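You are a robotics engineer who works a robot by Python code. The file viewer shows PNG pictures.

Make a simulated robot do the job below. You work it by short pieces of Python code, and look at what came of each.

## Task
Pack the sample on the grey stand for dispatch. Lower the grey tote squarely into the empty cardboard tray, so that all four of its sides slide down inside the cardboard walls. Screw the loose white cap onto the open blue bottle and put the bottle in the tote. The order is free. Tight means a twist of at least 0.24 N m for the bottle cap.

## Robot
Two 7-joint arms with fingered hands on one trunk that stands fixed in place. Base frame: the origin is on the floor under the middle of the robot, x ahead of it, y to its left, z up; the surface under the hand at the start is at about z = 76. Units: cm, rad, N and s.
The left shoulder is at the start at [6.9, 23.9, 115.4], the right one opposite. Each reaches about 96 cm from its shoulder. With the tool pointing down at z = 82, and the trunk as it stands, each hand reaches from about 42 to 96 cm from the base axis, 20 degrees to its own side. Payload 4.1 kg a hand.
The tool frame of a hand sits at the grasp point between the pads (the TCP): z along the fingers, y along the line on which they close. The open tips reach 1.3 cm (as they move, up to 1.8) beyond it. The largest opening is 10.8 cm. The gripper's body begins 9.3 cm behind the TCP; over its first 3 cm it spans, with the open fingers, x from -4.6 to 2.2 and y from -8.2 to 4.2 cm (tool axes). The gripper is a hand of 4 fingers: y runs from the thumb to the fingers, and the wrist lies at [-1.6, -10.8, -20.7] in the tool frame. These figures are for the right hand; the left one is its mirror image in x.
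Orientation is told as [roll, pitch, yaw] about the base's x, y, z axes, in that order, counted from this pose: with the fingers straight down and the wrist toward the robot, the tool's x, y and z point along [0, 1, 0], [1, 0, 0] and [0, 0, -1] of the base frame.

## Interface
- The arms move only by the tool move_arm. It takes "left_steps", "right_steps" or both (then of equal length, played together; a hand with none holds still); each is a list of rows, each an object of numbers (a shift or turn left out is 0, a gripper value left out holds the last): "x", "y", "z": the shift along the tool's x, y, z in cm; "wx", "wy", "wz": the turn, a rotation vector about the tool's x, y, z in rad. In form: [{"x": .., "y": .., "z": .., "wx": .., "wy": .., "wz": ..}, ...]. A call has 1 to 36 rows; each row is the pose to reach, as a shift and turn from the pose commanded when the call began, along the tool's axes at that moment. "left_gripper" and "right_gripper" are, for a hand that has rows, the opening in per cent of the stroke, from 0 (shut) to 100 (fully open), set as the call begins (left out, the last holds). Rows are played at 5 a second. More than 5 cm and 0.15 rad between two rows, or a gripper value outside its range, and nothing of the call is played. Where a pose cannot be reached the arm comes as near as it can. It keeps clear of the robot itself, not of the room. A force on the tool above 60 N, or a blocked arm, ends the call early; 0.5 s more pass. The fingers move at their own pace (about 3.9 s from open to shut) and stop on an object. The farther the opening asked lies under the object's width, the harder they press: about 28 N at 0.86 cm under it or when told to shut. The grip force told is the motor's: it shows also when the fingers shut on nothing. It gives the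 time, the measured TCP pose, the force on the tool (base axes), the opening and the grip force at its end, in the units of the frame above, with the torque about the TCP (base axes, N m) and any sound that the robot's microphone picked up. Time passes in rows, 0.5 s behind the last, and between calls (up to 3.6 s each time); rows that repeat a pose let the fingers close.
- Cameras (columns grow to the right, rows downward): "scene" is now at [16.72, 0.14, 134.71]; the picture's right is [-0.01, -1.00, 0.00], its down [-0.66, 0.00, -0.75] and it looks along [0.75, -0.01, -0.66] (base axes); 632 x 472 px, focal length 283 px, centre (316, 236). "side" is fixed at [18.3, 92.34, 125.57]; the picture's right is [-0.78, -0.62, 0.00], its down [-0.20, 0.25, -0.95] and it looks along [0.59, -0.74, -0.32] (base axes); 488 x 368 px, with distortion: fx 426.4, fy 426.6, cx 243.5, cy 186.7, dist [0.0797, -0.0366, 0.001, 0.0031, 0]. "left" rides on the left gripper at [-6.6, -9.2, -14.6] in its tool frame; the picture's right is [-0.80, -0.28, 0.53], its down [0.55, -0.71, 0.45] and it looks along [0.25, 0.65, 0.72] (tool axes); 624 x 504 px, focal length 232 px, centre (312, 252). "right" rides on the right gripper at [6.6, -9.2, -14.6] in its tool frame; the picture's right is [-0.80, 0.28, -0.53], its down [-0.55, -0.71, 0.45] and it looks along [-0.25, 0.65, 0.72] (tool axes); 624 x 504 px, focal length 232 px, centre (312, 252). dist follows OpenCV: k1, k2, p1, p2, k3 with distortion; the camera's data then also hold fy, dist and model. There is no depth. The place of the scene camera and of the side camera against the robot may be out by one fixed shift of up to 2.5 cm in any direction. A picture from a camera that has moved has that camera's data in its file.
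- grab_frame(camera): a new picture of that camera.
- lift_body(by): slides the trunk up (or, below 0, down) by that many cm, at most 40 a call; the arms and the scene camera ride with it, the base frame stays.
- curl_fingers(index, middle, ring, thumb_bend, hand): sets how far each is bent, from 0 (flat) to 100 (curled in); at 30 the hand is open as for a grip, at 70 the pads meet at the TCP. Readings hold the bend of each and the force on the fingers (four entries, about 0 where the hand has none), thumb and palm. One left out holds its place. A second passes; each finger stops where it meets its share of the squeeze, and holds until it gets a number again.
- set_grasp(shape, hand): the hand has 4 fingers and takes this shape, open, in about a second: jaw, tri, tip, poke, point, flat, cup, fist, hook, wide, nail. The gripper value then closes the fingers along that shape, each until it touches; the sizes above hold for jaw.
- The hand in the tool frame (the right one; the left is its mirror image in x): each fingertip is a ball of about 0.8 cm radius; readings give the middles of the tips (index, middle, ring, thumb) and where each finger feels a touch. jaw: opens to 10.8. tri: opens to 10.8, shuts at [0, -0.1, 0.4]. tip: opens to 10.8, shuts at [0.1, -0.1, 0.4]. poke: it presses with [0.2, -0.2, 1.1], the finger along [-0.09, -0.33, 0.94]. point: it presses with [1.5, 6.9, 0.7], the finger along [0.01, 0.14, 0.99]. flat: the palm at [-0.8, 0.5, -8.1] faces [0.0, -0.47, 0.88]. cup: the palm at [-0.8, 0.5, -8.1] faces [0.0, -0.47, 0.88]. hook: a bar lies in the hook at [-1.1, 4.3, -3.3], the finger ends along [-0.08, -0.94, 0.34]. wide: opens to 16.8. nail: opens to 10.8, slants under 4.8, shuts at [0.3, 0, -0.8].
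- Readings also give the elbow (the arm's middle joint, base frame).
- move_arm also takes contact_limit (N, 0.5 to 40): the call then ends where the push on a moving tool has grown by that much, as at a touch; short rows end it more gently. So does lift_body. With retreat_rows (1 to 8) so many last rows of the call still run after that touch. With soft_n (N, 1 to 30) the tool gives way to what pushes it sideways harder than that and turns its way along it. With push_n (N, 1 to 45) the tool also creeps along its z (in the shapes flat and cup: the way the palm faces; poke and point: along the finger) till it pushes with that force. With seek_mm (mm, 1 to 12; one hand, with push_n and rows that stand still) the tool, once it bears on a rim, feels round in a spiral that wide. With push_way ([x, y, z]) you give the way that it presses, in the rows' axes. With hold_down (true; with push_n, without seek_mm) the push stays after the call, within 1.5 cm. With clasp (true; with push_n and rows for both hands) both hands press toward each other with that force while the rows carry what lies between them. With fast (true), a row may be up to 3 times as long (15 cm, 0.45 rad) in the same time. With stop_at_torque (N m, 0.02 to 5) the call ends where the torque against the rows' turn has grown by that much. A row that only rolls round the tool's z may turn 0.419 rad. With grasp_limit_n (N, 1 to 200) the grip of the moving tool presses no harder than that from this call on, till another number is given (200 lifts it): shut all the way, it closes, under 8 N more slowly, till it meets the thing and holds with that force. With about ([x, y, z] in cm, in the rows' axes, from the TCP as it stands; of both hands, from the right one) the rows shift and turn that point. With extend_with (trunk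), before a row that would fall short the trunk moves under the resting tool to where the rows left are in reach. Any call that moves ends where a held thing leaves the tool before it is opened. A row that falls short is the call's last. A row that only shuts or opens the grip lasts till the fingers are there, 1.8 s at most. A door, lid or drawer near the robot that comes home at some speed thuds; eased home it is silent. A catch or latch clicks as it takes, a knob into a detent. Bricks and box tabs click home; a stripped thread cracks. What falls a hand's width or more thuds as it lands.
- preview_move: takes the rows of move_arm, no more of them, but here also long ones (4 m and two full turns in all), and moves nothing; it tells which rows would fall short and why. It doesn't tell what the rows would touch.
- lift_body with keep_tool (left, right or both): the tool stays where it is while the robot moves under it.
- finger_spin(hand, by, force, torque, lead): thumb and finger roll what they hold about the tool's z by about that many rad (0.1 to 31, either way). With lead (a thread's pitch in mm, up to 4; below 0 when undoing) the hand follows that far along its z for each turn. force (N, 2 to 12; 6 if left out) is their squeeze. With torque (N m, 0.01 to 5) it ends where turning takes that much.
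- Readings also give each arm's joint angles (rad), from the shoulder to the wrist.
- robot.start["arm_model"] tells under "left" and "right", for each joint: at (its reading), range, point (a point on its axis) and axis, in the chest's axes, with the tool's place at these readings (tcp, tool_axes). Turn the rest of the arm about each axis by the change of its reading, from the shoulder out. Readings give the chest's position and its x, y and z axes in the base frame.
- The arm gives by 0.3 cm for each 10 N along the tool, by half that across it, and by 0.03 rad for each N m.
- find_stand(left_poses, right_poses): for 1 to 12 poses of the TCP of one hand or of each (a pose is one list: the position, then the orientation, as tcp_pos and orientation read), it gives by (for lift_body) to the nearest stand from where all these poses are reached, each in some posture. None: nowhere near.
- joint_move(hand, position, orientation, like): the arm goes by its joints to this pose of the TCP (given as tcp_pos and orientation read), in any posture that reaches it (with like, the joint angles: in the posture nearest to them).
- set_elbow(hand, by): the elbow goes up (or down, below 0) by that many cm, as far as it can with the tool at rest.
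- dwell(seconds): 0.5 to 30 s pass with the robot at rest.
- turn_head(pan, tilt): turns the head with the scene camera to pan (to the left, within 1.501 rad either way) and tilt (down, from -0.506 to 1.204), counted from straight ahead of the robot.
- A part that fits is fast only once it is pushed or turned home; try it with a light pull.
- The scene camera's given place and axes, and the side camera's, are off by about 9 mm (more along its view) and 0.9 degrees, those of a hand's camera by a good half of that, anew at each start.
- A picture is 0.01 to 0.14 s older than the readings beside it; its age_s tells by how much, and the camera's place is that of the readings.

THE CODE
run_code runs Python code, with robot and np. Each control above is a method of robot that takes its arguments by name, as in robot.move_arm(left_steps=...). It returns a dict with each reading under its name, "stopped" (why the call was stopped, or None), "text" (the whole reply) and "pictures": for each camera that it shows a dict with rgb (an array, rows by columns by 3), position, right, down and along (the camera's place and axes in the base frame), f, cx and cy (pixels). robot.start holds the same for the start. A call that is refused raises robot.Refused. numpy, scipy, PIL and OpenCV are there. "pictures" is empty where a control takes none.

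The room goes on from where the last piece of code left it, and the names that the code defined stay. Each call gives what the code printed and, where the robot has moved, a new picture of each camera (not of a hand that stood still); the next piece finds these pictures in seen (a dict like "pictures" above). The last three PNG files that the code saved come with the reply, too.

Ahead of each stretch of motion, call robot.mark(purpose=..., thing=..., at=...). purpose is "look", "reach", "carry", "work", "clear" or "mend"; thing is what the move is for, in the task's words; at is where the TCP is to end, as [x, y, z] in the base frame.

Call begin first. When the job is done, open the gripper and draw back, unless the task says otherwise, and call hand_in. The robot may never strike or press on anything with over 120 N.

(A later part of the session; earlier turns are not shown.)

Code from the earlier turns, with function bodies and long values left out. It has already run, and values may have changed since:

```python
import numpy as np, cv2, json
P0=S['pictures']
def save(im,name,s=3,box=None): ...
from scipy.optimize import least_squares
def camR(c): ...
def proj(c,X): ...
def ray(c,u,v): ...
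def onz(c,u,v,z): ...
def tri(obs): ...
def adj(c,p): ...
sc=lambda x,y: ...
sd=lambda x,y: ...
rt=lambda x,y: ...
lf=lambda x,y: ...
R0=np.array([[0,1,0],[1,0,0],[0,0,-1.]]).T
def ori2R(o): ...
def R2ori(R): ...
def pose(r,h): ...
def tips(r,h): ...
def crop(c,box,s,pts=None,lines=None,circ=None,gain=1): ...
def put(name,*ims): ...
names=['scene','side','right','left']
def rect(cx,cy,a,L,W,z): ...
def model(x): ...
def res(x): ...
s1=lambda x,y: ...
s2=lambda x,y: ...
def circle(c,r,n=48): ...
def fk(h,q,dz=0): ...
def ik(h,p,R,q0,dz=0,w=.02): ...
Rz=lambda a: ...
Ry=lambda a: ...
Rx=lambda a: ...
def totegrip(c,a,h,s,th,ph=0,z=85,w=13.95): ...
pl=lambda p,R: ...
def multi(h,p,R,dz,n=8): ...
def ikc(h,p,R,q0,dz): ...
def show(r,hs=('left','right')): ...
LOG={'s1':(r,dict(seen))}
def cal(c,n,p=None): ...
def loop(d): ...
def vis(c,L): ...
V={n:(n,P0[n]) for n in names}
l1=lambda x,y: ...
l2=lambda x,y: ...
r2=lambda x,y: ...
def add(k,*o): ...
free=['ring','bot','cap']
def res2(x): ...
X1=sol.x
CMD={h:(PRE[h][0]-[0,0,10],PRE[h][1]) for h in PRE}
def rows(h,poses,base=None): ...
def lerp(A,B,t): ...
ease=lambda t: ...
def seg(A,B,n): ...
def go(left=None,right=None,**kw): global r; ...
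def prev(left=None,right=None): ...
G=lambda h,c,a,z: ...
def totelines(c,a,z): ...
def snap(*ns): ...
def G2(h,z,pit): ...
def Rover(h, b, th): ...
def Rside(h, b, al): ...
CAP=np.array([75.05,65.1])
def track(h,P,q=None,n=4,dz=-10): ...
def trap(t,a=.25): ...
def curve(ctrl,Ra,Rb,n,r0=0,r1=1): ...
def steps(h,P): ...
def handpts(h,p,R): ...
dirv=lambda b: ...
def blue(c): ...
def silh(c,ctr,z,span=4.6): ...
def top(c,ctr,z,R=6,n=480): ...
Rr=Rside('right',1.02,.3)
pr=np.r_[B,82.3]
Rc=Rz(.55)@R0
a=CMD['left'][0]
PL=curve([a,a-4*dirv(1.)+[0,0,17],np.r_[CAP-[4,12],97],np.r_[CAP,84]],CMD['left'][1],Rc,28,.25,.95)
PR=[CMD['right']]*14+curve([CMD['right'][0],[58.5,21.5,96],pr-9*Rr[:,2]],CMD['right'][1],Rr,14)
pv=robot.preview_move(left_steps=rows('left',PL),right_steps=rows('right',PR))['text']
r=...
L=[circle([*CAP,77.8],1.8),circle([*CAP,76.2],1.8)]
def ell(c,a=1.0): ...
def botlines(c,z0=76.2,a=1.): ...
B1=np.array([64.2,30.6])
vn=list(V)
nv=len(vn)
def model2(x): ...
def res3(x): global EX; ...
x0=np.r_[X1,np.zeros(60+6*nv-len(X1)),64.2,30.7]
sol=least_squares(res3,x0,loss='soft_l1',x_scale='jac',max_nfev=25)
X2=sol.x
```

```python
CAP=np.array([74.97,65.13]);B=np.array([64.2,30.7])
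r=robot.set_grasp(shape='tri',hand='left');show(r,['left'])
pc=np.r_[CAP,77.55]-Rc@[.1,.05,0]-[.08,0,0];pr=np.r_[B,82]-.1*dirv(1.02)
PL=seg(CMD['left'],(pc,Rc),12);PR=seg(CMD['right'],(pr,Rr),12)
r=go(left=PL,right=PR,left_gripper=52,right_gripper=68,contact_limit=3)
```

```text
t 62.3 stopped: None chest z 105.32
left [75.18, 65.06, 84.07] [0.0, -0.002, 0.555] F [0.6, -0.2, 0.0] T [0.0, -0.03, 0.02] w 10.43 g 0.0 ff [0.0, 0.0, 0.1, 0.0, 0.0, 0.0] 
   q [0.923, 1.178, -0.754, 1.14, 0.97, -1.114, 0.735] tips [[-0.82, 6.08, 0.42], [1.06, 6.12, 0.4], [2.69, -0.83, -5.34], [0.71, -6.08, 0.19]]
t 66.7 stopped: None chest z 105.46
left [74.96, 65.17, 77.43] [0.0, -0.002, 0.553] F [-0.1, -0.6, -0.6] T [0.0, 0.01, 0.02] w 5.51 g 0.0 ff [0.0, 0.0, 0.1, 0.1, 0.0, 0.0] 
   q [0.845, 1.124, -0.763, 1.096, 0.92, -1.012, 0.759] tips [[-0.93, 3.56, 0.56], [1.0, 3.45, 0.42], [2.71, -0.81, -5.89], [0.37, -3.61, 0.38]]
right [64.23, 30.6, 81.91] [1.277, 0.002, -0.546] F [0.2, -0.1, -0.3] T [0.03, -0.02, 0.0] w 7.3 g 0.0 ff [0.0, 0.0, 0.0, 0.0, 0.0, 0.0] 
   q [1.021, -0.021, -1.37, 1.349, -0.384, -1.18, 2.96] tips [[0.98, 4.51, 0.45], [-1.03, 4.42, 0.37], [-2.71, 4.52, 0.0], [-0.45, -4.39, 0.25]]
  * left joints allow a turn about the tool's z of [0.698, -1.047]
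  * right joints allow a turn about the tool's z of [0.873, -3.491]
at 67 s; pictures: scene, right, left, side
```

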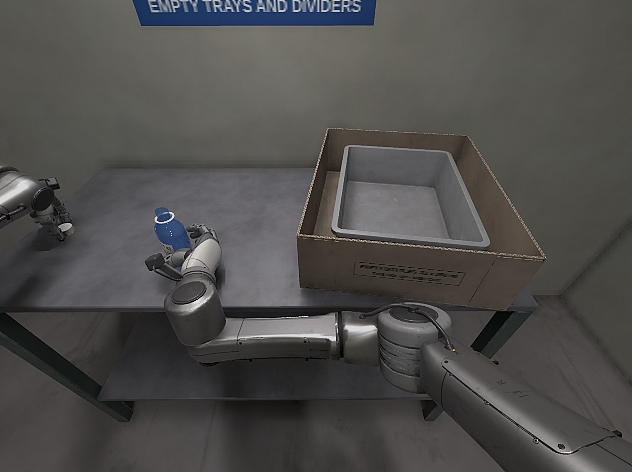

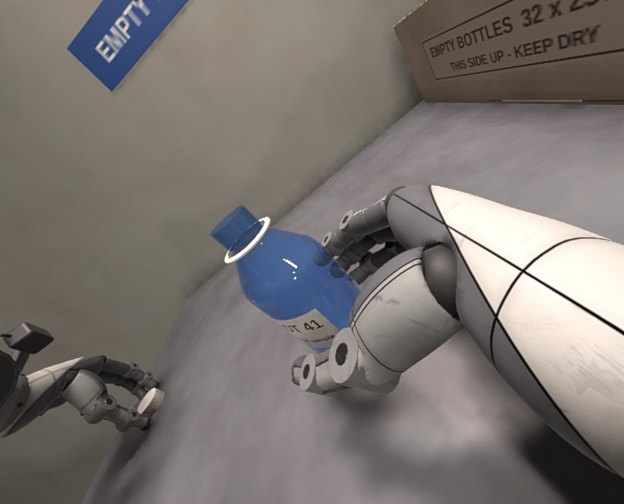

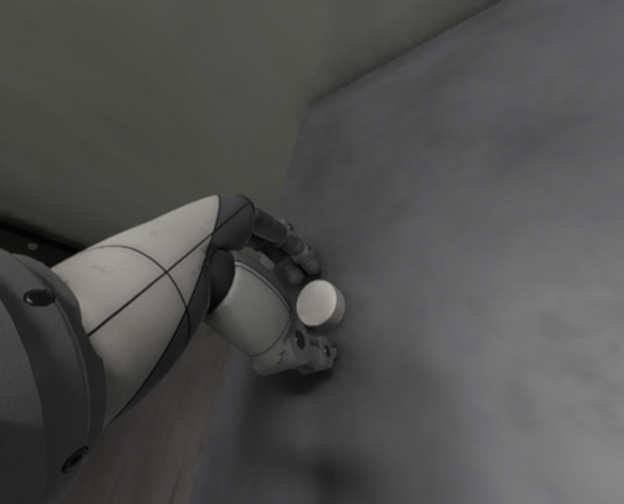

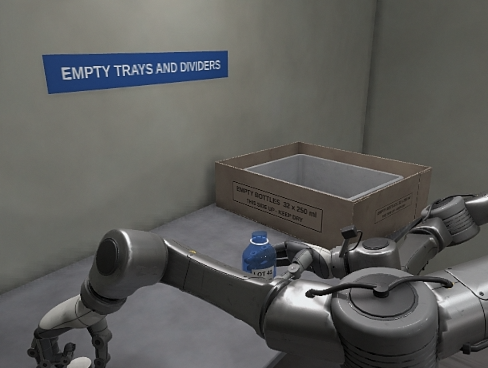

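```python
LOG['s9']=(r,dict(seen))
p,R=pose(r,'left');print('cap top in tool',R.T@(onz(cal(seen['left'],'left'),316.7,303,77.62)-p))
r=go(left=[CMD['left']]*2,right=[CMD['right']]*2,left_gripper=0,right_gripper=0,grasp_limit_n=18)
F=snap('left','right')
put('a.png',crop(seen['left'],(265,230,365,380),6,gain=1.4),crop(F['left'],(265,230,365,380),6,gain=1.4))
put('b.png',crop(seen['right'],(200,195,380,400),4),crop(F['right'],(200,195,380,400),4))
```

```text
cap top in tool [-0.195 -0.206 -0.19 ]
t 68.8 stopped: None chest z 105.46
left [74.97, 65.17, 77.42] [0.0, -0.002, 0.553] F [0.6, -0.3, -1.1] T [0.02, 0.0, 0.01] w 2.72 g 15.4 ff [7.8, 4.9, 0.0, 0.0, 12.3, 0.1] 
   q [0.845, 1.124, -0.763, 1.096, 0.92, -1.012, 0.759] tips [[-0.88, 2.14, 0.52], [0.99, 1.86, 0.4], [2.75, -0.69, -6.69], [0.18, -2.38, 0.24]]
right [64.24, 30.59, 81.91] [1.273, 0.003, -0.544] F [0.1, -0.7, -0.6] T [0.01, 0.0, 0.01] w 4.41 g 17.9 ff [8.7, 5.7, 2.8, 0.0, 17.1, 0.0] 
   q [1.021, -0.021, -1.368, 1.351, -0.382, -1.18, 2.958] tips [[0.92, 2.74, 0.47], [-1.03, 2.88, 0.48], [-2.7, 2.83, 0.0], [-0.31, -3.27, 0.39]]
  * left_mean force [0.17, -0.04, 0.38]
  * left_touch [[-0.8, 1.61, 0.43], [0.72, 1.43, 0.26], None, [-0.07, -1.94, 0.22]]
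  * right_mean force [-0.15, -0.06, -0.07]
  * right_touch [[0.79, 2.25, 0.39], [-1.07, 2.46, 0.31], [-2.68, 2.3, 0.2], [-0.42, -2.7, 0.38]]
  * left joints allow a turn about the tool's z of [0.698, -1.047]
  * right joints allow a turn about the tool's z of [0.873, -3.491]
at 69 s; pictures: scene, right, left, side, a.png, b.png
```

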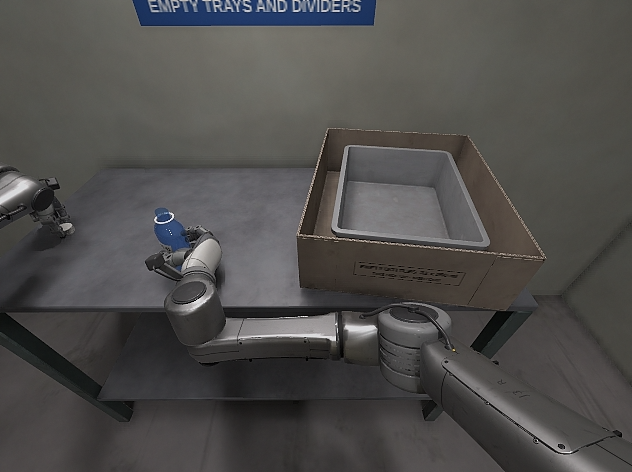

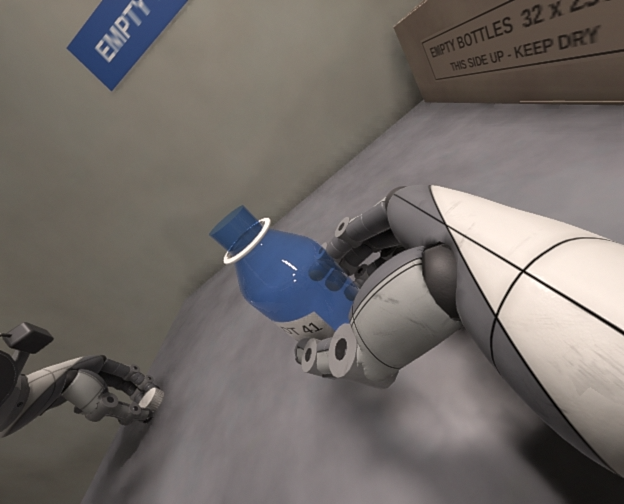

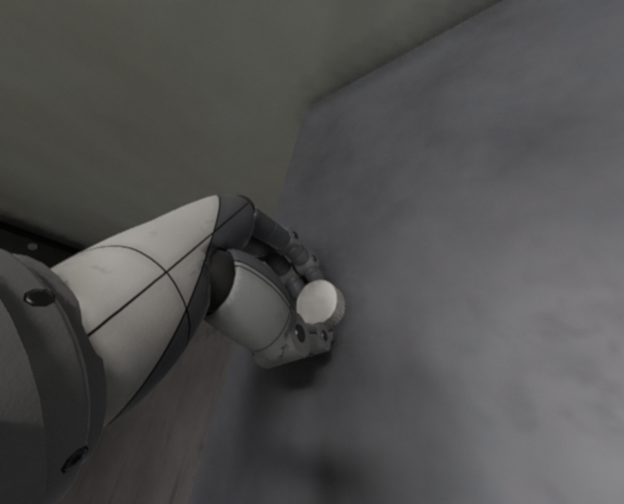

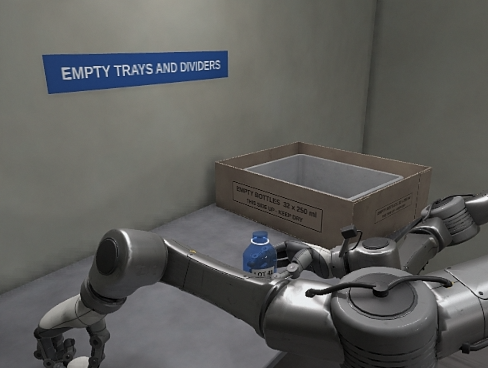

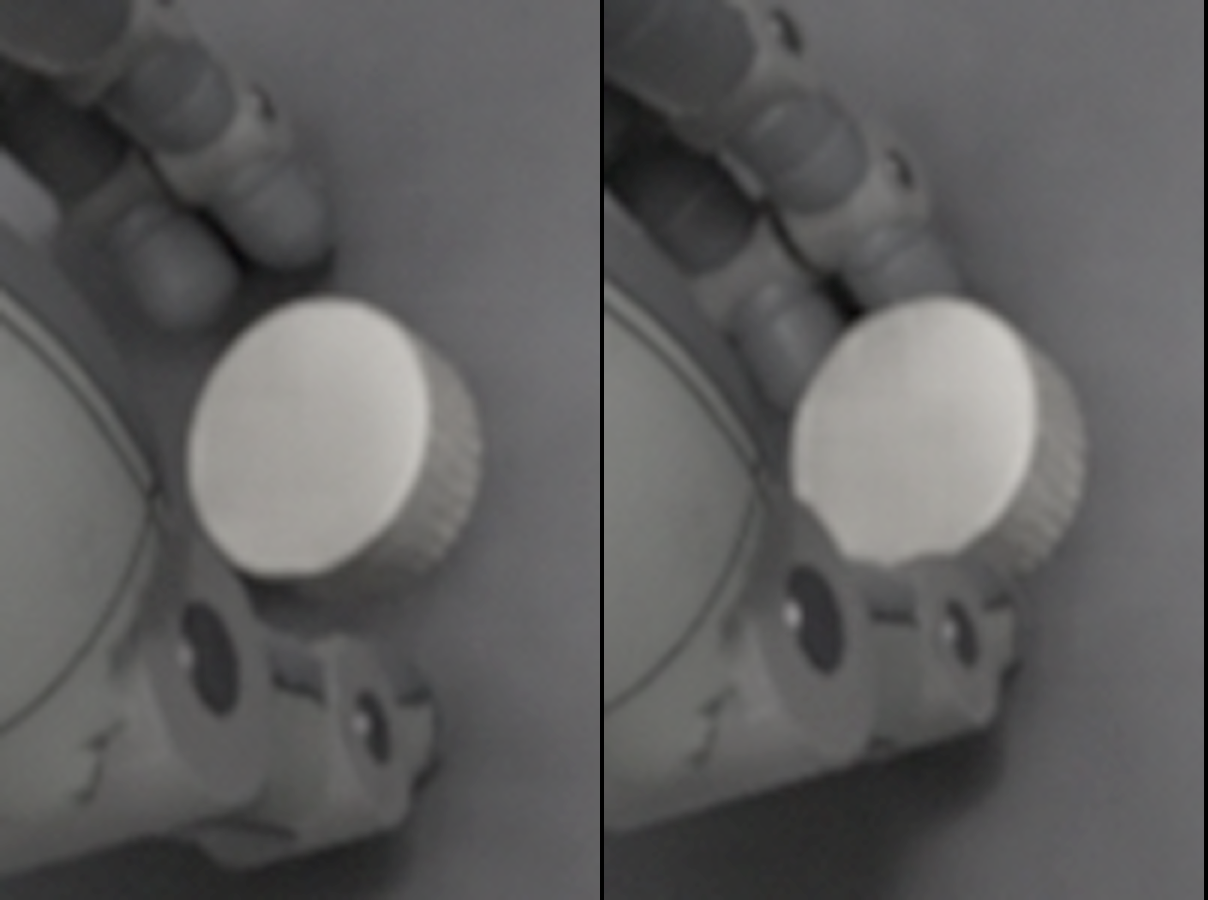

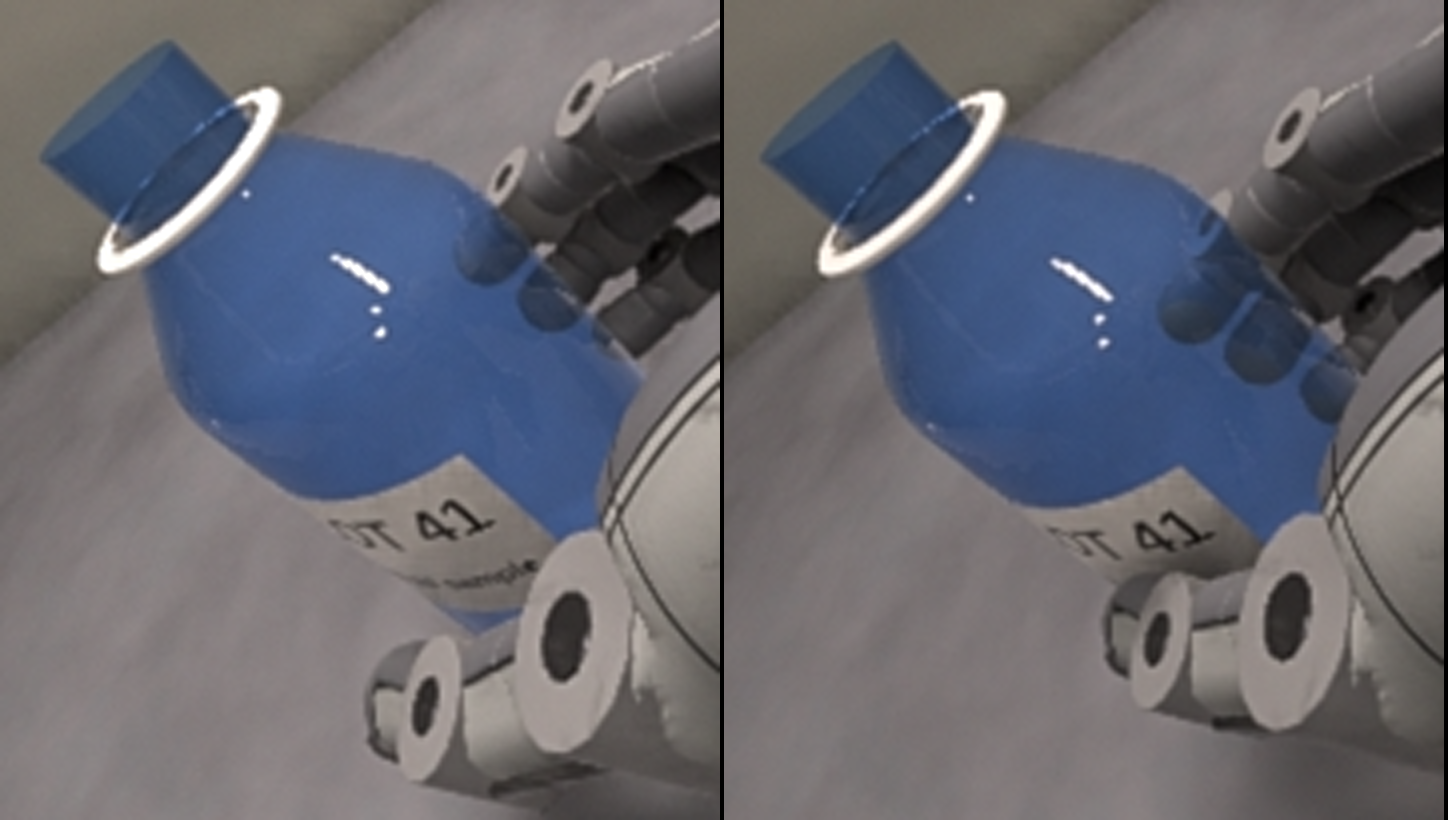

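```python
LOG['s10']=(r,dict(seen))
CO=np.array([-.2,-.15,0]);Y0=1.2;Rs=Rz(Y0)@R0;ph=np.r_[B,93.4]-Rs@CO;a=CMD['left'][0]
PL=curve([a,a+[-1,-1,12],ph+[3,10,5],ph+[0,0,3],ph],Rc,Rs,22,.15,.9)
pv=robot.preview_move(left_steps=rows('left',PL+[(np.r_[B,90.9]-Rz(y)@R0@CO,Rz(y)@R0) for y in np.linspace(Y0,-3.3,8)]))['text'];print(pv,[p[0].round(1) for p in PL[-9:]])
if pv.startswith('every'):
    robot.mark(purpose='carry',thing='white cap',at=[float(ph[0]),float(ph[1]),91.])
    r=go(left=PL)
    F=snap('left','right','side','scene');LOG['s11']=(r,F)
```

```text
left hand would fall short: row 29, 30 (row 29: joint 3, 7 at its end (1 is at the shoulder); short by 0.2 cm and 0.942 rad; another posture of the arm reaches the last pose; with extend_with the robot looks for a place from which the rows are in reach)
left fingertips at the last pose, as now bent (base frame): [[62.2, 31.8, 90.3], [62.2, 29.9, 90.4], [64.4, 27.8, 97.5], [66.5, 30.0, 90.5]] [array([67.8, 43.4, 96.9]), array([67. , 40.7, 97.4]), array([66.2, 38. , 97.6]), array([65.4, 35.3, 97.3]), array([64.7, 33.2, 96.5]), array([64.3, 31.7, 95.5]), array([64.1, 31.1, 94.4]), array([64.1, 30.9, 93.7]), array([64.1, 30.9, 93.4])]
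at 69 s; pictures: scene, side
```

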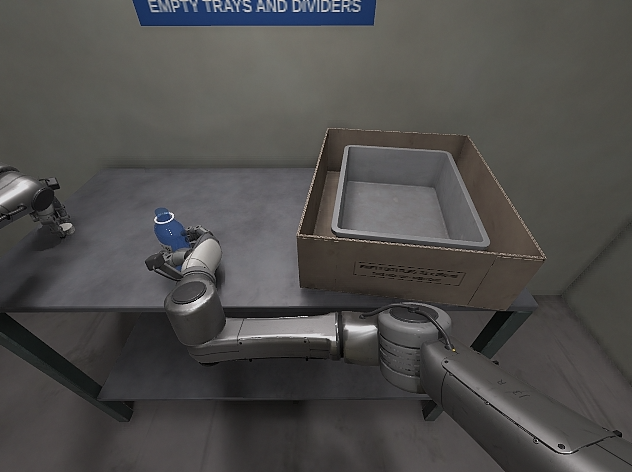

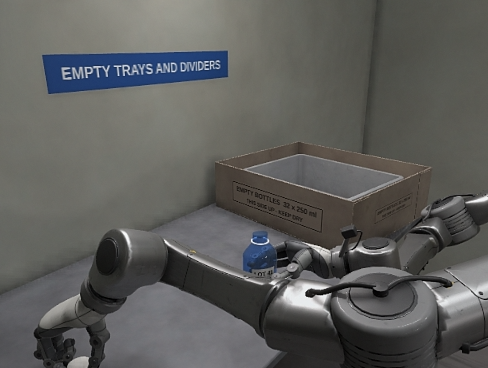

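```python
robot.mark(purpose='carry',thing='white cap',at=[float(ph[0]),float(ph[1]),91.])
r=go(left=PL)
F=snap('left','right','side','scene');LOG['s11']=(r,F)
p,R=pose(r,'left');ct=p+R@[-.2,-.15,-.2]
L=[circle(ct,1.83),circle(ct-[0,0,1.5],1.83),circle([*B,89.16],1.8),circle([*B,90.7],1.35)]
put('a.png',crop(cal(F['right'],'right'),(165,150,285,280),7,lines=L),crop(cal(F['left'],'left'),(280,260,370,360),9,lines=L,gain=1.3))
```

```text
t 73.7 stopped: None chest z 105.33
left [63.99, 30.98, 93.37] [-0.004, -0.006, 1.203] F [-0.9, 0.1, -0.7] T [0.0, 0.02, -0.05] w 2.67 g 18.3 ff [11.5, 7.3, 0.0, 0.0, 17.1, 0.1] 
   q [1.597, 1.141, -1.461, 2.014, 1.297, -1.873, 2.346] tips [[-0.89, 2.16, 0.44], [0.83, 1.83, 0.41], [2.77, -0.39, -7.08], [0.13, -2.5, 0.27]]
  * left_touch [[-0.83, 1.62, 0.41], [0.57, 1.46, 0.4], None, [-0.01, -1.91, 0.27]]
  * right_touch [[0.85, 2.28, 0.32], [-1.0, 2.45, 0.28], [-2.69, 2.3, 0.2], [-0.32, -2.73, 0.32]]
  * left joints allow a turn about the tool's z of [4.887, -0.873]
at 74 s; pictures: scene, left, side, a.png
```

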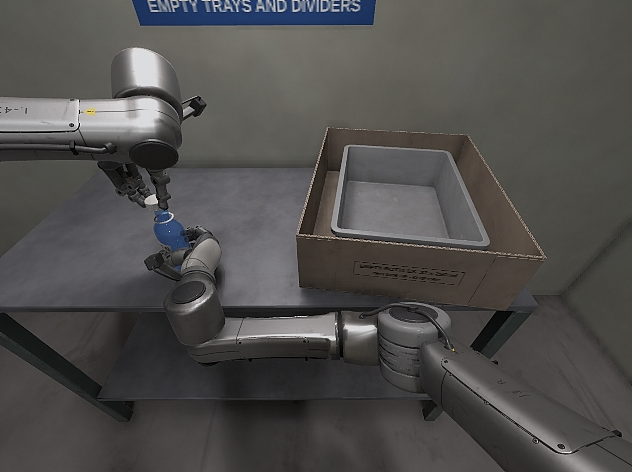

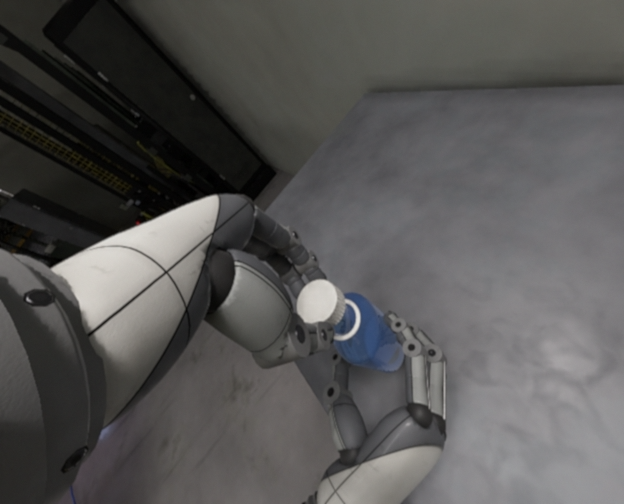

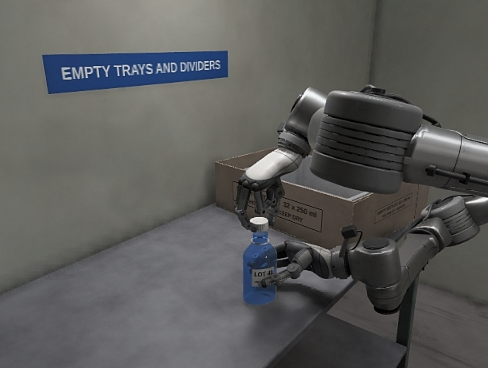

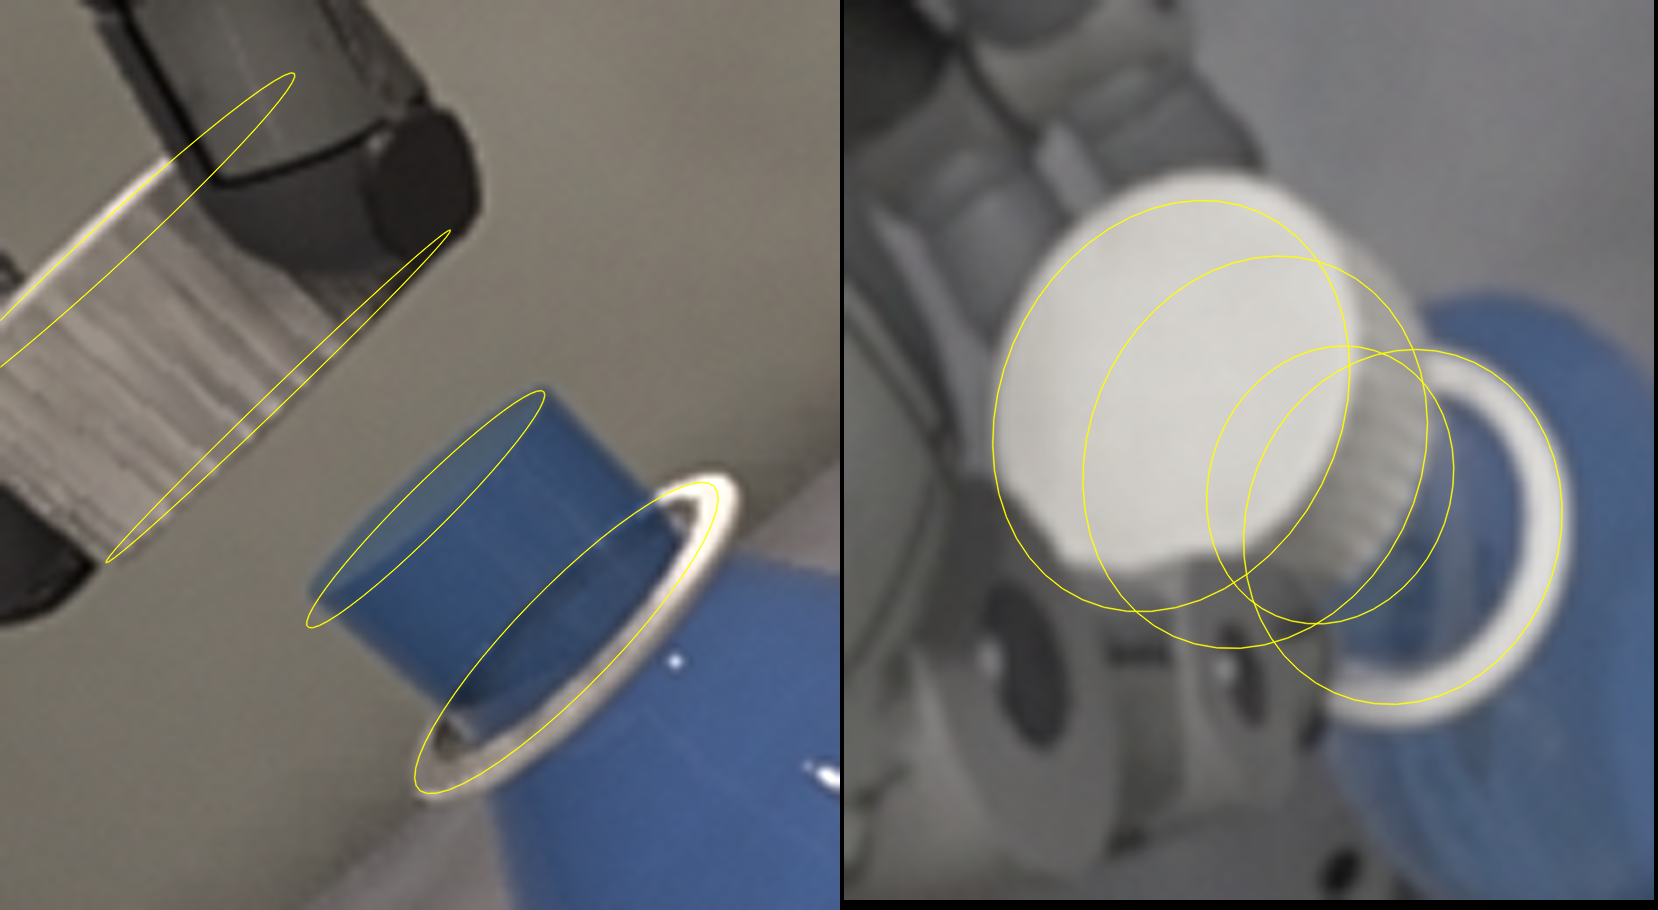

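```python
def vert(c,ctr,z0,z1,R=3,s=70,g=.75):
    d=np.r_[np.array(ctr)-c['position'][:2],0];d/=np.linalg.norm(d);n=np.array([d[1],-d[0],0])
    u=(np.arange(int(2*R*s))+.5)/s-R;z=z1-(np.arange(int((z1-z0)*s))+.5)/s;U,Z=np.meshgrid(u,z)
    X=np.r_[ctr,0]+U.reshape(-1,1)*n+Z.reshape(-1,1)*[0,0,1];q=proj(c,X)-.5
    a=cv2.remap(np.ascontiguousarray(c['rgb']),q[:,0].reshape(U.shape).astype('f'),q[:,1].reshape(U.shape).astype('f'),cv2.INTER_CUBIC);a=(255*(a/255.)**g).astype(np.uint8)
    for k in(-1.85,0,1.85): a[::4,int((k+R)*s)]=(255,0,0)
    for k in range(int(np.ceil(z0+.01)),int(z1)+1): a[int((z1-k)*s),::6]=(255,255,0)
    print('right dir',n.round(2));return a
put('a.png',*[vert(cal(F[n],n),B,86.5,96) for n in('right','left','side','scene')])
```

```text
right dir [ 0.37 -0.93  0.  ]
right dir [0.97 0.25 0.  ]
right dir [-0.81 -0.58  0.  ]
right dir [ 0.56 -0.83  0.  ]
at 74 s; pictures: a.png
```

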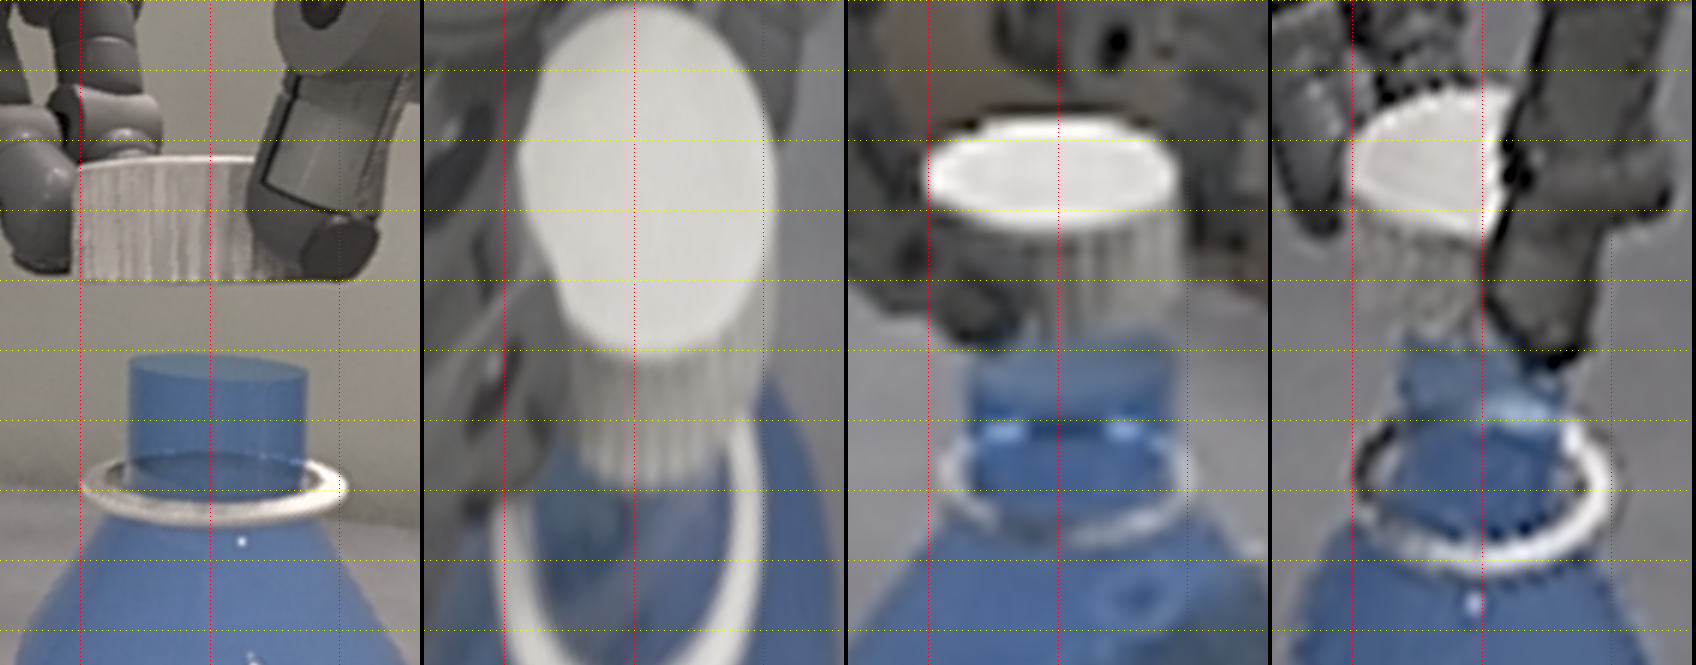

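```python
CO=np.array([-.3,-.08,0]);pa=CMD['left'][0]+[-.2,-.25,0]
PL=[(CMD['left'][0]+[-.12,-.15,-.25],Rs)]+[(np.r_[pa[:2],z],Rs) for z in(92.8,92.5,92.2,91.95,91.7,91.5,91.3,91.15,91.0,90.85,90.7)]
r=go(left=PL,contact_limit=3);show(r,['right'])
F=snap('left','right','side')
put('a.png',*[vert(cal(F[n],n),B,86.5,95) for n in('right','left','side')])
```

```text
t 76.3 stopped: stopped in row 11 (left hand): the force on the tool changed by as much as was asked; the commanded pose now lies on the row's line, as far along as the tool got chest z 105.5
left [64.09, 30.83, 91.16] [-0.004, -0.008, 1.202] F [1.1, 0.5, 1.6] T [0.06, -0.03, 0.0] w 2.64 g 18.1 ff [10.8, 6.5, 0.0, 0.1, 16.3, 0.0] 
   q [1.609, 1.134, -1.538, 2.025, 1.283, -1.817, 2.384] tips [[-0.89, 2.16, 0.44], [1.07, 1.83, 0.38], [2.77, -0.39, -7.08], [0.16, -2.42, 0.34]]
  * left_touch [[-0.8, 1.68, 0.32], [0.7, 1.38, 0.46], None, [-0.07, -1.86, 0.21]]
  * right_touch [[0.79, 2.42, 0.32], [-1.01, 2.38, 0.24], [-2.7, 2.32, 0.18], [-0.37, -2.69, 0.31]]
  * left joints allow a turn about the tool's z of [5.061, -0.873]
  * stopped in row 11 (left hand) the force on the tool changed by as much as was asked; the commanded pose now lies on the row's line, as far along as the tool got
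t 76.3 stopped: stopped in row 11 (left hand): the force on the tool changed by as much as was asked; the commanded pose now lies on the row's line, as far along as the tool got chest z 105.5
right [64.24, 30.58, 81.91] [1.273, 0.003, -0.544] F [-0.1, 0.3, 0.3] T [0.02, 0.03, 0.0] w 4.41 g 17.4 ff [9.0, 5.2, 3.0, 0.0, 16.8, 0.1] 
   q [1.021, -0.023, -1.368, 1.347, -0.38, -1.18, 2.957] tips [[0.83, 2.73, 0.4], [-1.03, 2.88, 0.48], [-2.7, 2.83, 0.0], [-0.31, -3.27, 0.39]]
  * left_touch [[-0.8, 1.68, 0.32], [0.7, 1.38, 0.46], None, [-0.07, -1.86, 0.21]]
  * right_touch [[0.79, 2.42, 0.32], [-1.01, 2.38, 0.24], [-2.7, 2.32, 0.18], [-0.37, -2.69, 0.31]]
  * left joints allow a turn about the tool's z of [5.061, -0.873]
  * stopped in row 11 (left hand) the force on the tool changed by as much as was asked; the commanded pose now lies on the row's line, as far along as the tool got
right dir [ 0.38 -0.93  0.  ]
right dir [0.97 0.24 0.  ]
right dir [-0.81 -0.58  0.  ]
at 76 s; pictures: scene, left, side, a.png
```

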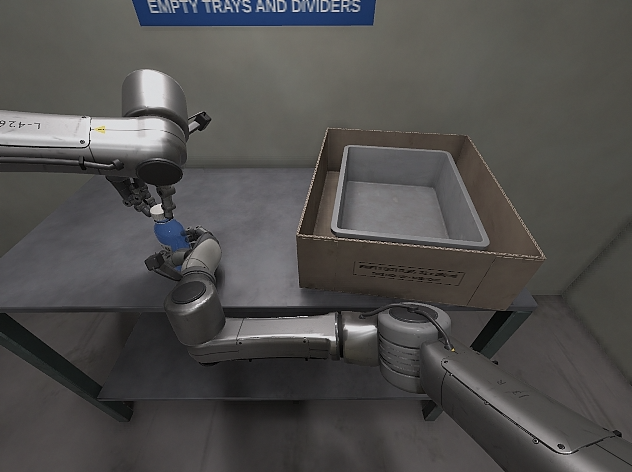

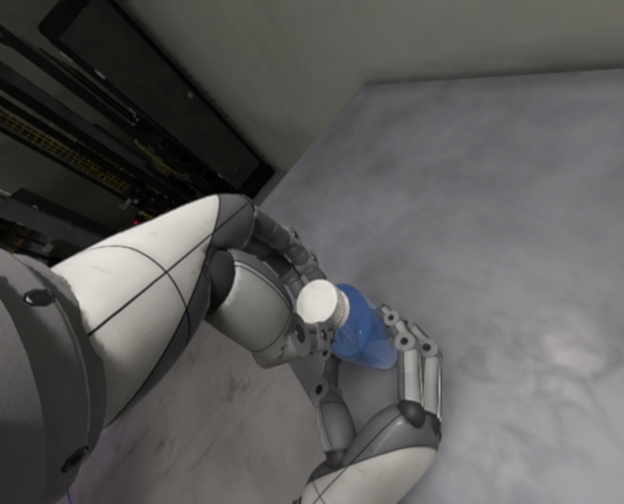

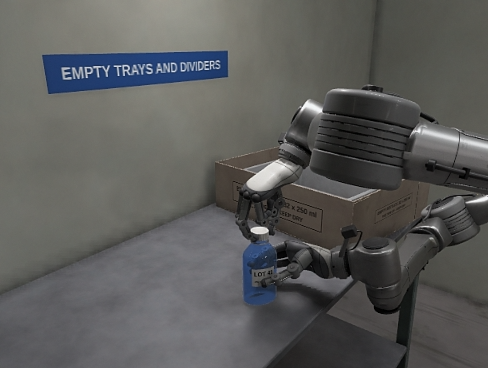

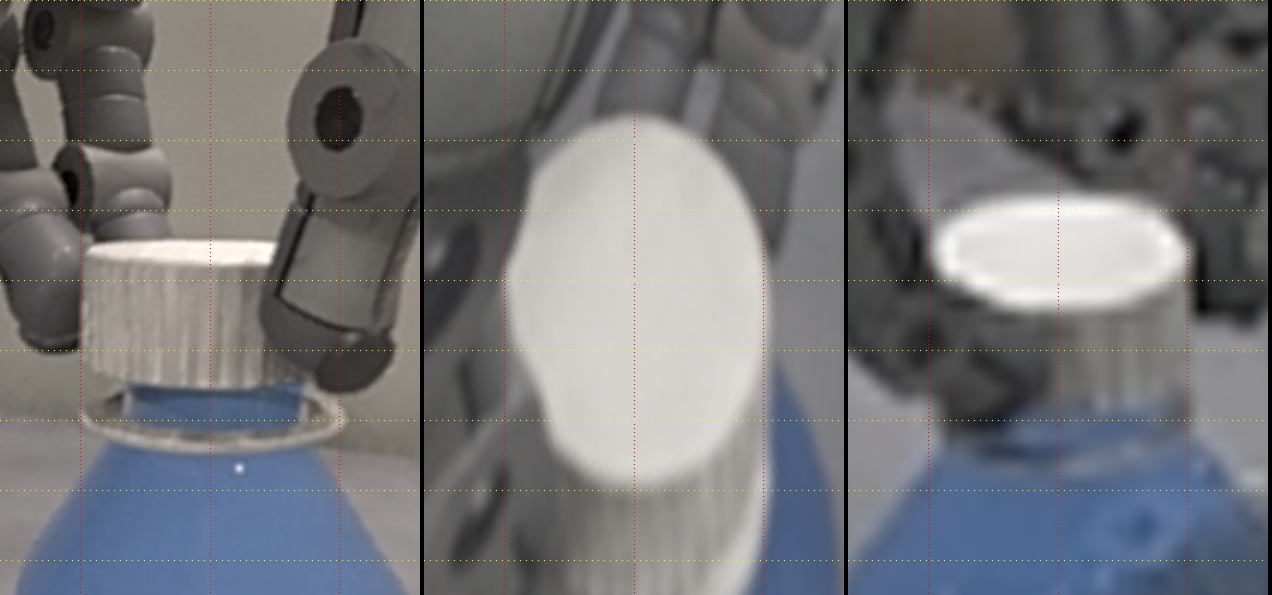

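```python
LOG['s12']=(r,F)
def turnrows(angles,co,dz=None):
    out=[]
    for i,a in enumerate(angles):
        d=co-Rz(a)@co;out.append(dict(x=float(d[0]),y=float(d[1]),z=0. if dz is None else float(dz[i]),wz=float(a)))
    return out
print(robot.preview_move(left_steps=turnrows(np.arange(1,37)*.14,CO))['text'])
track('left',[(np.r_[B,91],Rz(y)@R0) for y in np.arange(.7,-3.9,-.5)]);
```

```text
every row is in reach
left fingertips at the last pose, as now bent (base frame): [[62.9, 32.4, 90.8], [61.9, 30.8, 90.8], [62.5, 28.0, 98.3], [65.7, 28.7, 90.9]]
   0.0 [ 1.81  1.26 -1.87  2.13  1.13 -1.37  2.02] tcp [64. 31. 91.] elb [ 33.  50. 121.] wr [ 55.  25. 112.]
   0.0 [ 1.8   1.38 -1.91  2.16  1.02 -1.02  1.56] tcp [64. 31. 91.] elb [ 29.  53. 121.] wr [ 53.  30. 112.]
   0.0 [ 1.86  1.44 -2.    2.1   1.23 -0.65  0.93] tcp [64. 31. 91.] elb [ 27.  54. 122.] wr [ 54.  35. 112.]
   0.0 [ 1.79  1.43 -1.83  1.93  1.92 -0.63 -0.1 ] tcp [64. 31. 91.] elb [ 28.  54. 121.] wr [ 58.  40. 112.]
   0.0 [ 1.62  1.34 -1.56  1.66  2.33 -0.98 -0.87] tcp [64. 31. 91.] elb [ 31.  53. 118.] wr [ 63.  42. 112.]
   0.0 [ 1.48  1.2  -1.32  1.42  2.37 -1.41 -1.31] tcp [64. 31. 91.] elb [ 35.  50. 114.] wr [ 68.  41. 112.]
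   0.0 [ 1.6   1.04 -1.48  1.2   2.45 -1.7  -1.79] tcp [64. 31. 91.] elb [ 40.  45. 116.] wr [ 73.  38. 112.]
   0.0 [ 1.76  0.89 -1.8   1.1   2.5  -1.85 -2.32] tcp [64. 31. 91.] elb [ 42.  39. 119.] wr [ 75.  33. 112.]
   0.0 [ 1.85  0.81 -1.96  1.18  2.39 -1.88 -2.76] tcp [64. 31. 91.] elb [ 43.  36. 121.] wr [ 75.  27. 112.]
   0.27 [ 1.74  0.89 -1.69  1.43  2.01 -1.99 -2.98] tcp [64. 31. 91.] elb [ 42.  39. 118.] wr [ 72.  23. 112.]
at 76 s; pictures: scene, side
```

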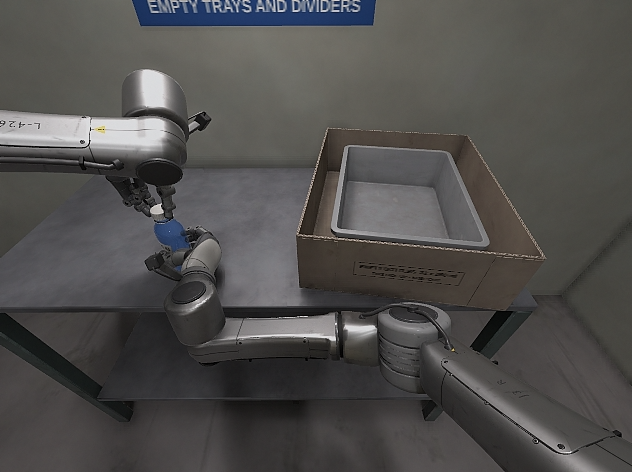

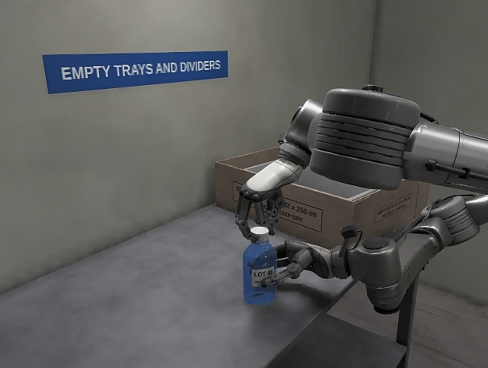

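```python
robot.mark(purpose='work',thing='white cap',at=[64.2,30.7,90.8])
ang=np.array([4.4*trap((i+1)/36,.1) for i in range(36)])
r=robot.move_arm(left_steps=turnrows(ang,CO),push_n=4,stop_at_torque=.3);show(r);CMD['left']=pose(r,'left')
F=snap('left','right','side')
put('a.png',*[vert(cal(F[n],n),B,86.5,95) for n in('right','left','side')]);put('b.png',crop(F['right'],(150,150,400,400),4))
```

```text
t 84.0 stopped: None chest z 105.5
left [63.98, 30.3, 90.89] [0.0, -0.006, 3.086] F [-1.6, 0.2, 3.8] T [0.06, 0.1, 0.15] w 2.7 g 17.6 ff [12.4, 7.9, 0.1, 0.0, 15.6, 0.0] 
   q [1.651, 0.888, -1.531, 1.222, 2.224, -2.028, -2.484] tips [[-0.89, 2.16, 0.44], [0.93, 1.86, 0.38], [2.77, -0.39, -7.08], [0.07, -2.38, 0.3]]
right [64.32, 30.45, 81.96] [1.274, 0.003, -0.549] F [1.4, 0.4, 0.5] T [0.01, 0.0, -0.18] w 4.25 g 17.6 ff [9.4, 5.2, 3.4, 0.0, 16.1, 0.0] 
   q [1.021, -0.026, -1.368, 1.344, -0.382, -1.183, 2.958] tips [[0.91, 2.8, 0.42], [-1.03, 2.88, 0.48], [-2.7, 2.83, 0.0], [-0.31, -3.27, 0.39]]
  * left_touch [[-0.86, 1.61, 0.46], [0.61, 1.38, 0.42], None, [0.01, -1.92, 0.28]]
  * right_touch [[0.91, 2.27, 0.4], [-1.02, 2.4, 0.41], [-2.73, 2.13, 0.22], [-0.34, -2.65, 0.36]]
  * left joints allow a turn about the tool's z of [0.524, -2.443]
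right dir [ 0.37 -0.93  0.  ]
right dir [-0.52  0.85  0.  ]
right dir [-0.81 -0.58  0.  ]
at 84 s; pictures: scene, left, side, a.png, b.png
```

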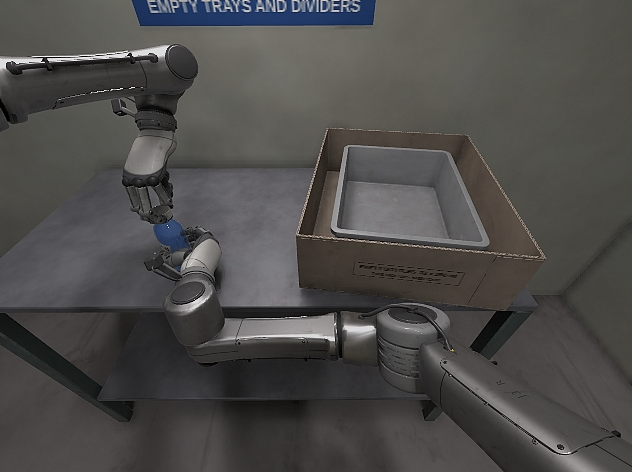

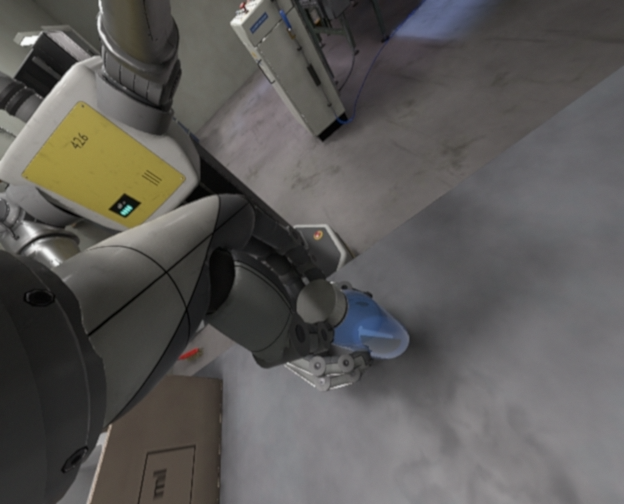

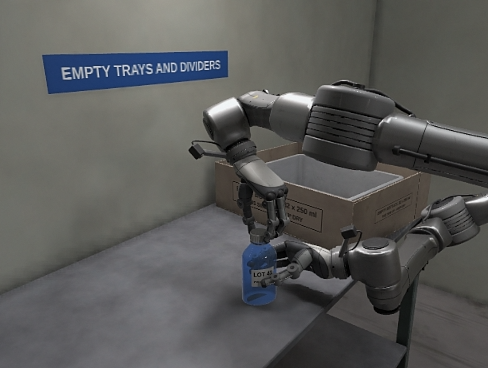

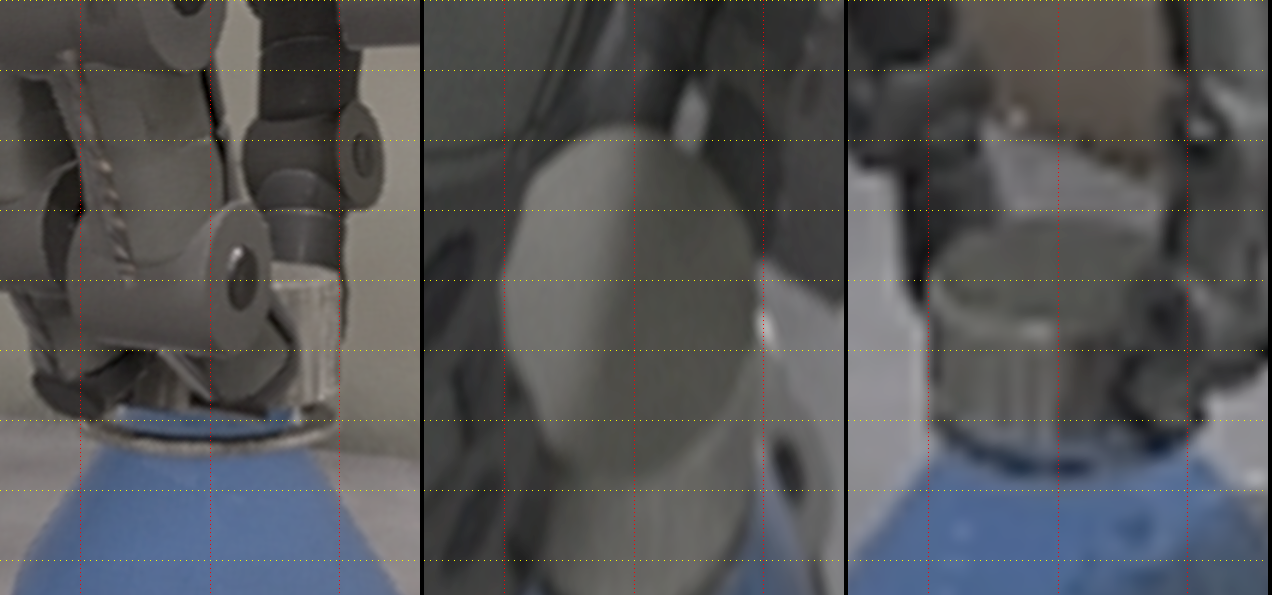

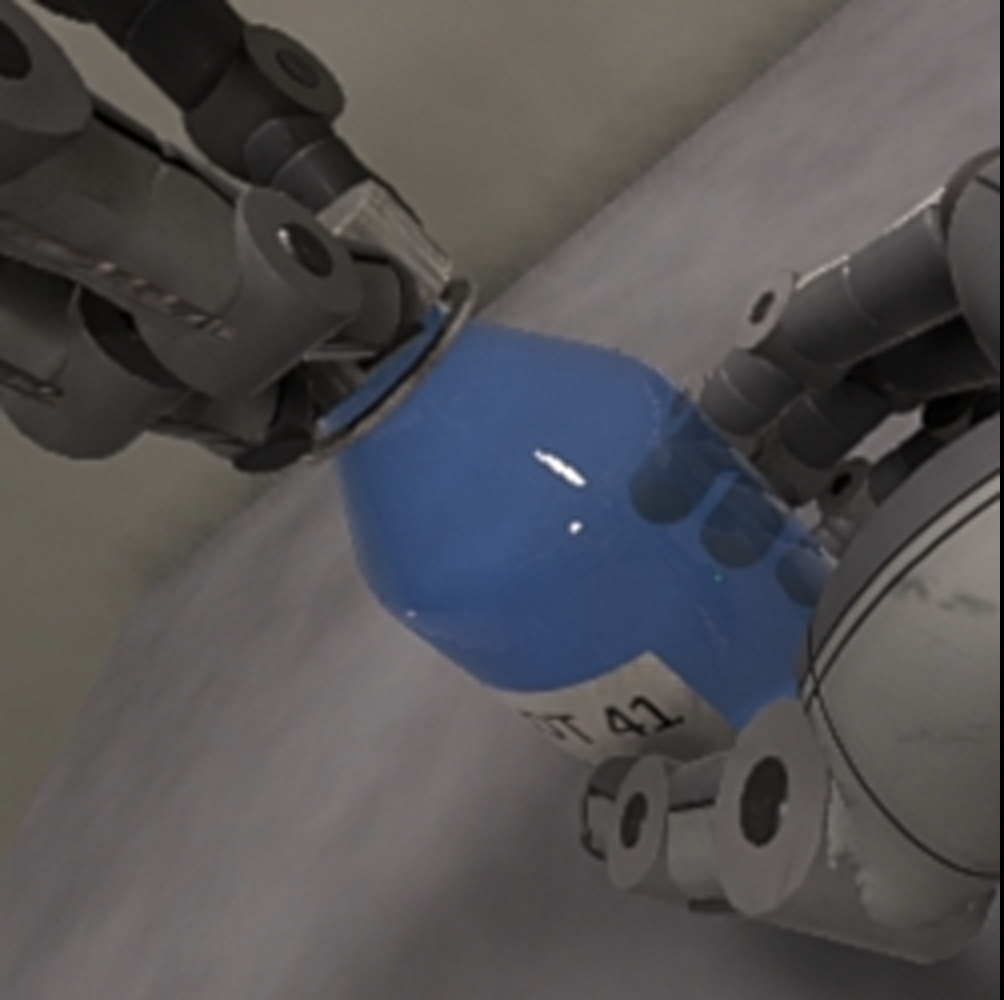

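```python
LOG['s13']=(r,F)
ang=np.arange(1,11)*.048
pv=robot.preview_move(left_steps=turnrows(ang,CO))['text'];print(pv)
if pv.startswith('every'):
    r=robot.move_arm(left_steps=turnrows(ang,CO),push_n=4,stop_at_torque=.17);show(r);CMD['left']=pose(r,'left')
    F=snap('left','right','side')
    put('a.png',*[vert(cal(F[n],n),B,86.5,95) for n in('right','left','side')]);put('b.png',crop(F['right'],(150,150,400,400),4))
```

```text
every row is in reach
left fingertips at the last pose, as now bent (base frame): [[62.7, 32.2, 90.3], [62.0, 30.5, 90.3], [62.9, 27.9, 97.8], [66.0, 29.1, 90.4]]
t 86.8 stopped: stopped in row 7 (left hand): the torque grew by the amount asked; the commanded pose is now the measured one chest z 105.5
left [64.02, 30.34, 90.85] [0.003, 0.003, 2.812] F [-0.4, -0.6, 1.0] T [0.04, 0.09, 0.24] w 2.65 g 17.1 ff [12.1, 7.6, 0.0, 0.0, 15.4, 0.1] 
   q [1.695, 0.888, -1.599, 1.319, 2.143, -2.023, -2.705] tips [[-0.89, 2.16, 0.44], [0.93, 1.86, 0.38], [2.77, -0.39, -7.08], [0.07, -2.38, 0.3]]
right [64.33, 30.46, 81.95] [1.271, 0.002, -0.561] F [1.0, -1.4, -0.7] T [0.0, -0.02, -0.22] w 4.32 g 17.7 ff [9.4, 5.4, 2.8, 0.1, 15.9, 0.1] 
   q [1.021, -0.033, -1.367, 1.339, -0.384, -1.197, 2.957] tips [[0.76, 2.74, 0.4], [-1.03, 2.88, 0.48], [-2.7, 2.83, 0.0], [-0.31, -3.27, 0.39]]
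  * left_touch [[-0.81, 1.56, 0.4], [0.47, 1.43, 0.53], None, [0.02, -1.76, 0.21]]
  * right_touch [[0.76, 2.27, 0.49], [-1.0, 2.36, 0.42], [-2.64, 2.21, 0.2], [-0.36, -2.67, 0.27]]
  * left joints allow a turn about the tool's z of [0.349, -2.793]
  * stopped in row 7 (left hand) the torque grew by the amount asked; the commanded pose is now the measured one
right dir [ 0.35 -0.94  0.  ]
right dir [-0.28  0.96  0.  ]
right dir [-0.81 -0.58  0.  ]
at 87 s; pictures: scene, left, side, a.png, b.png
```

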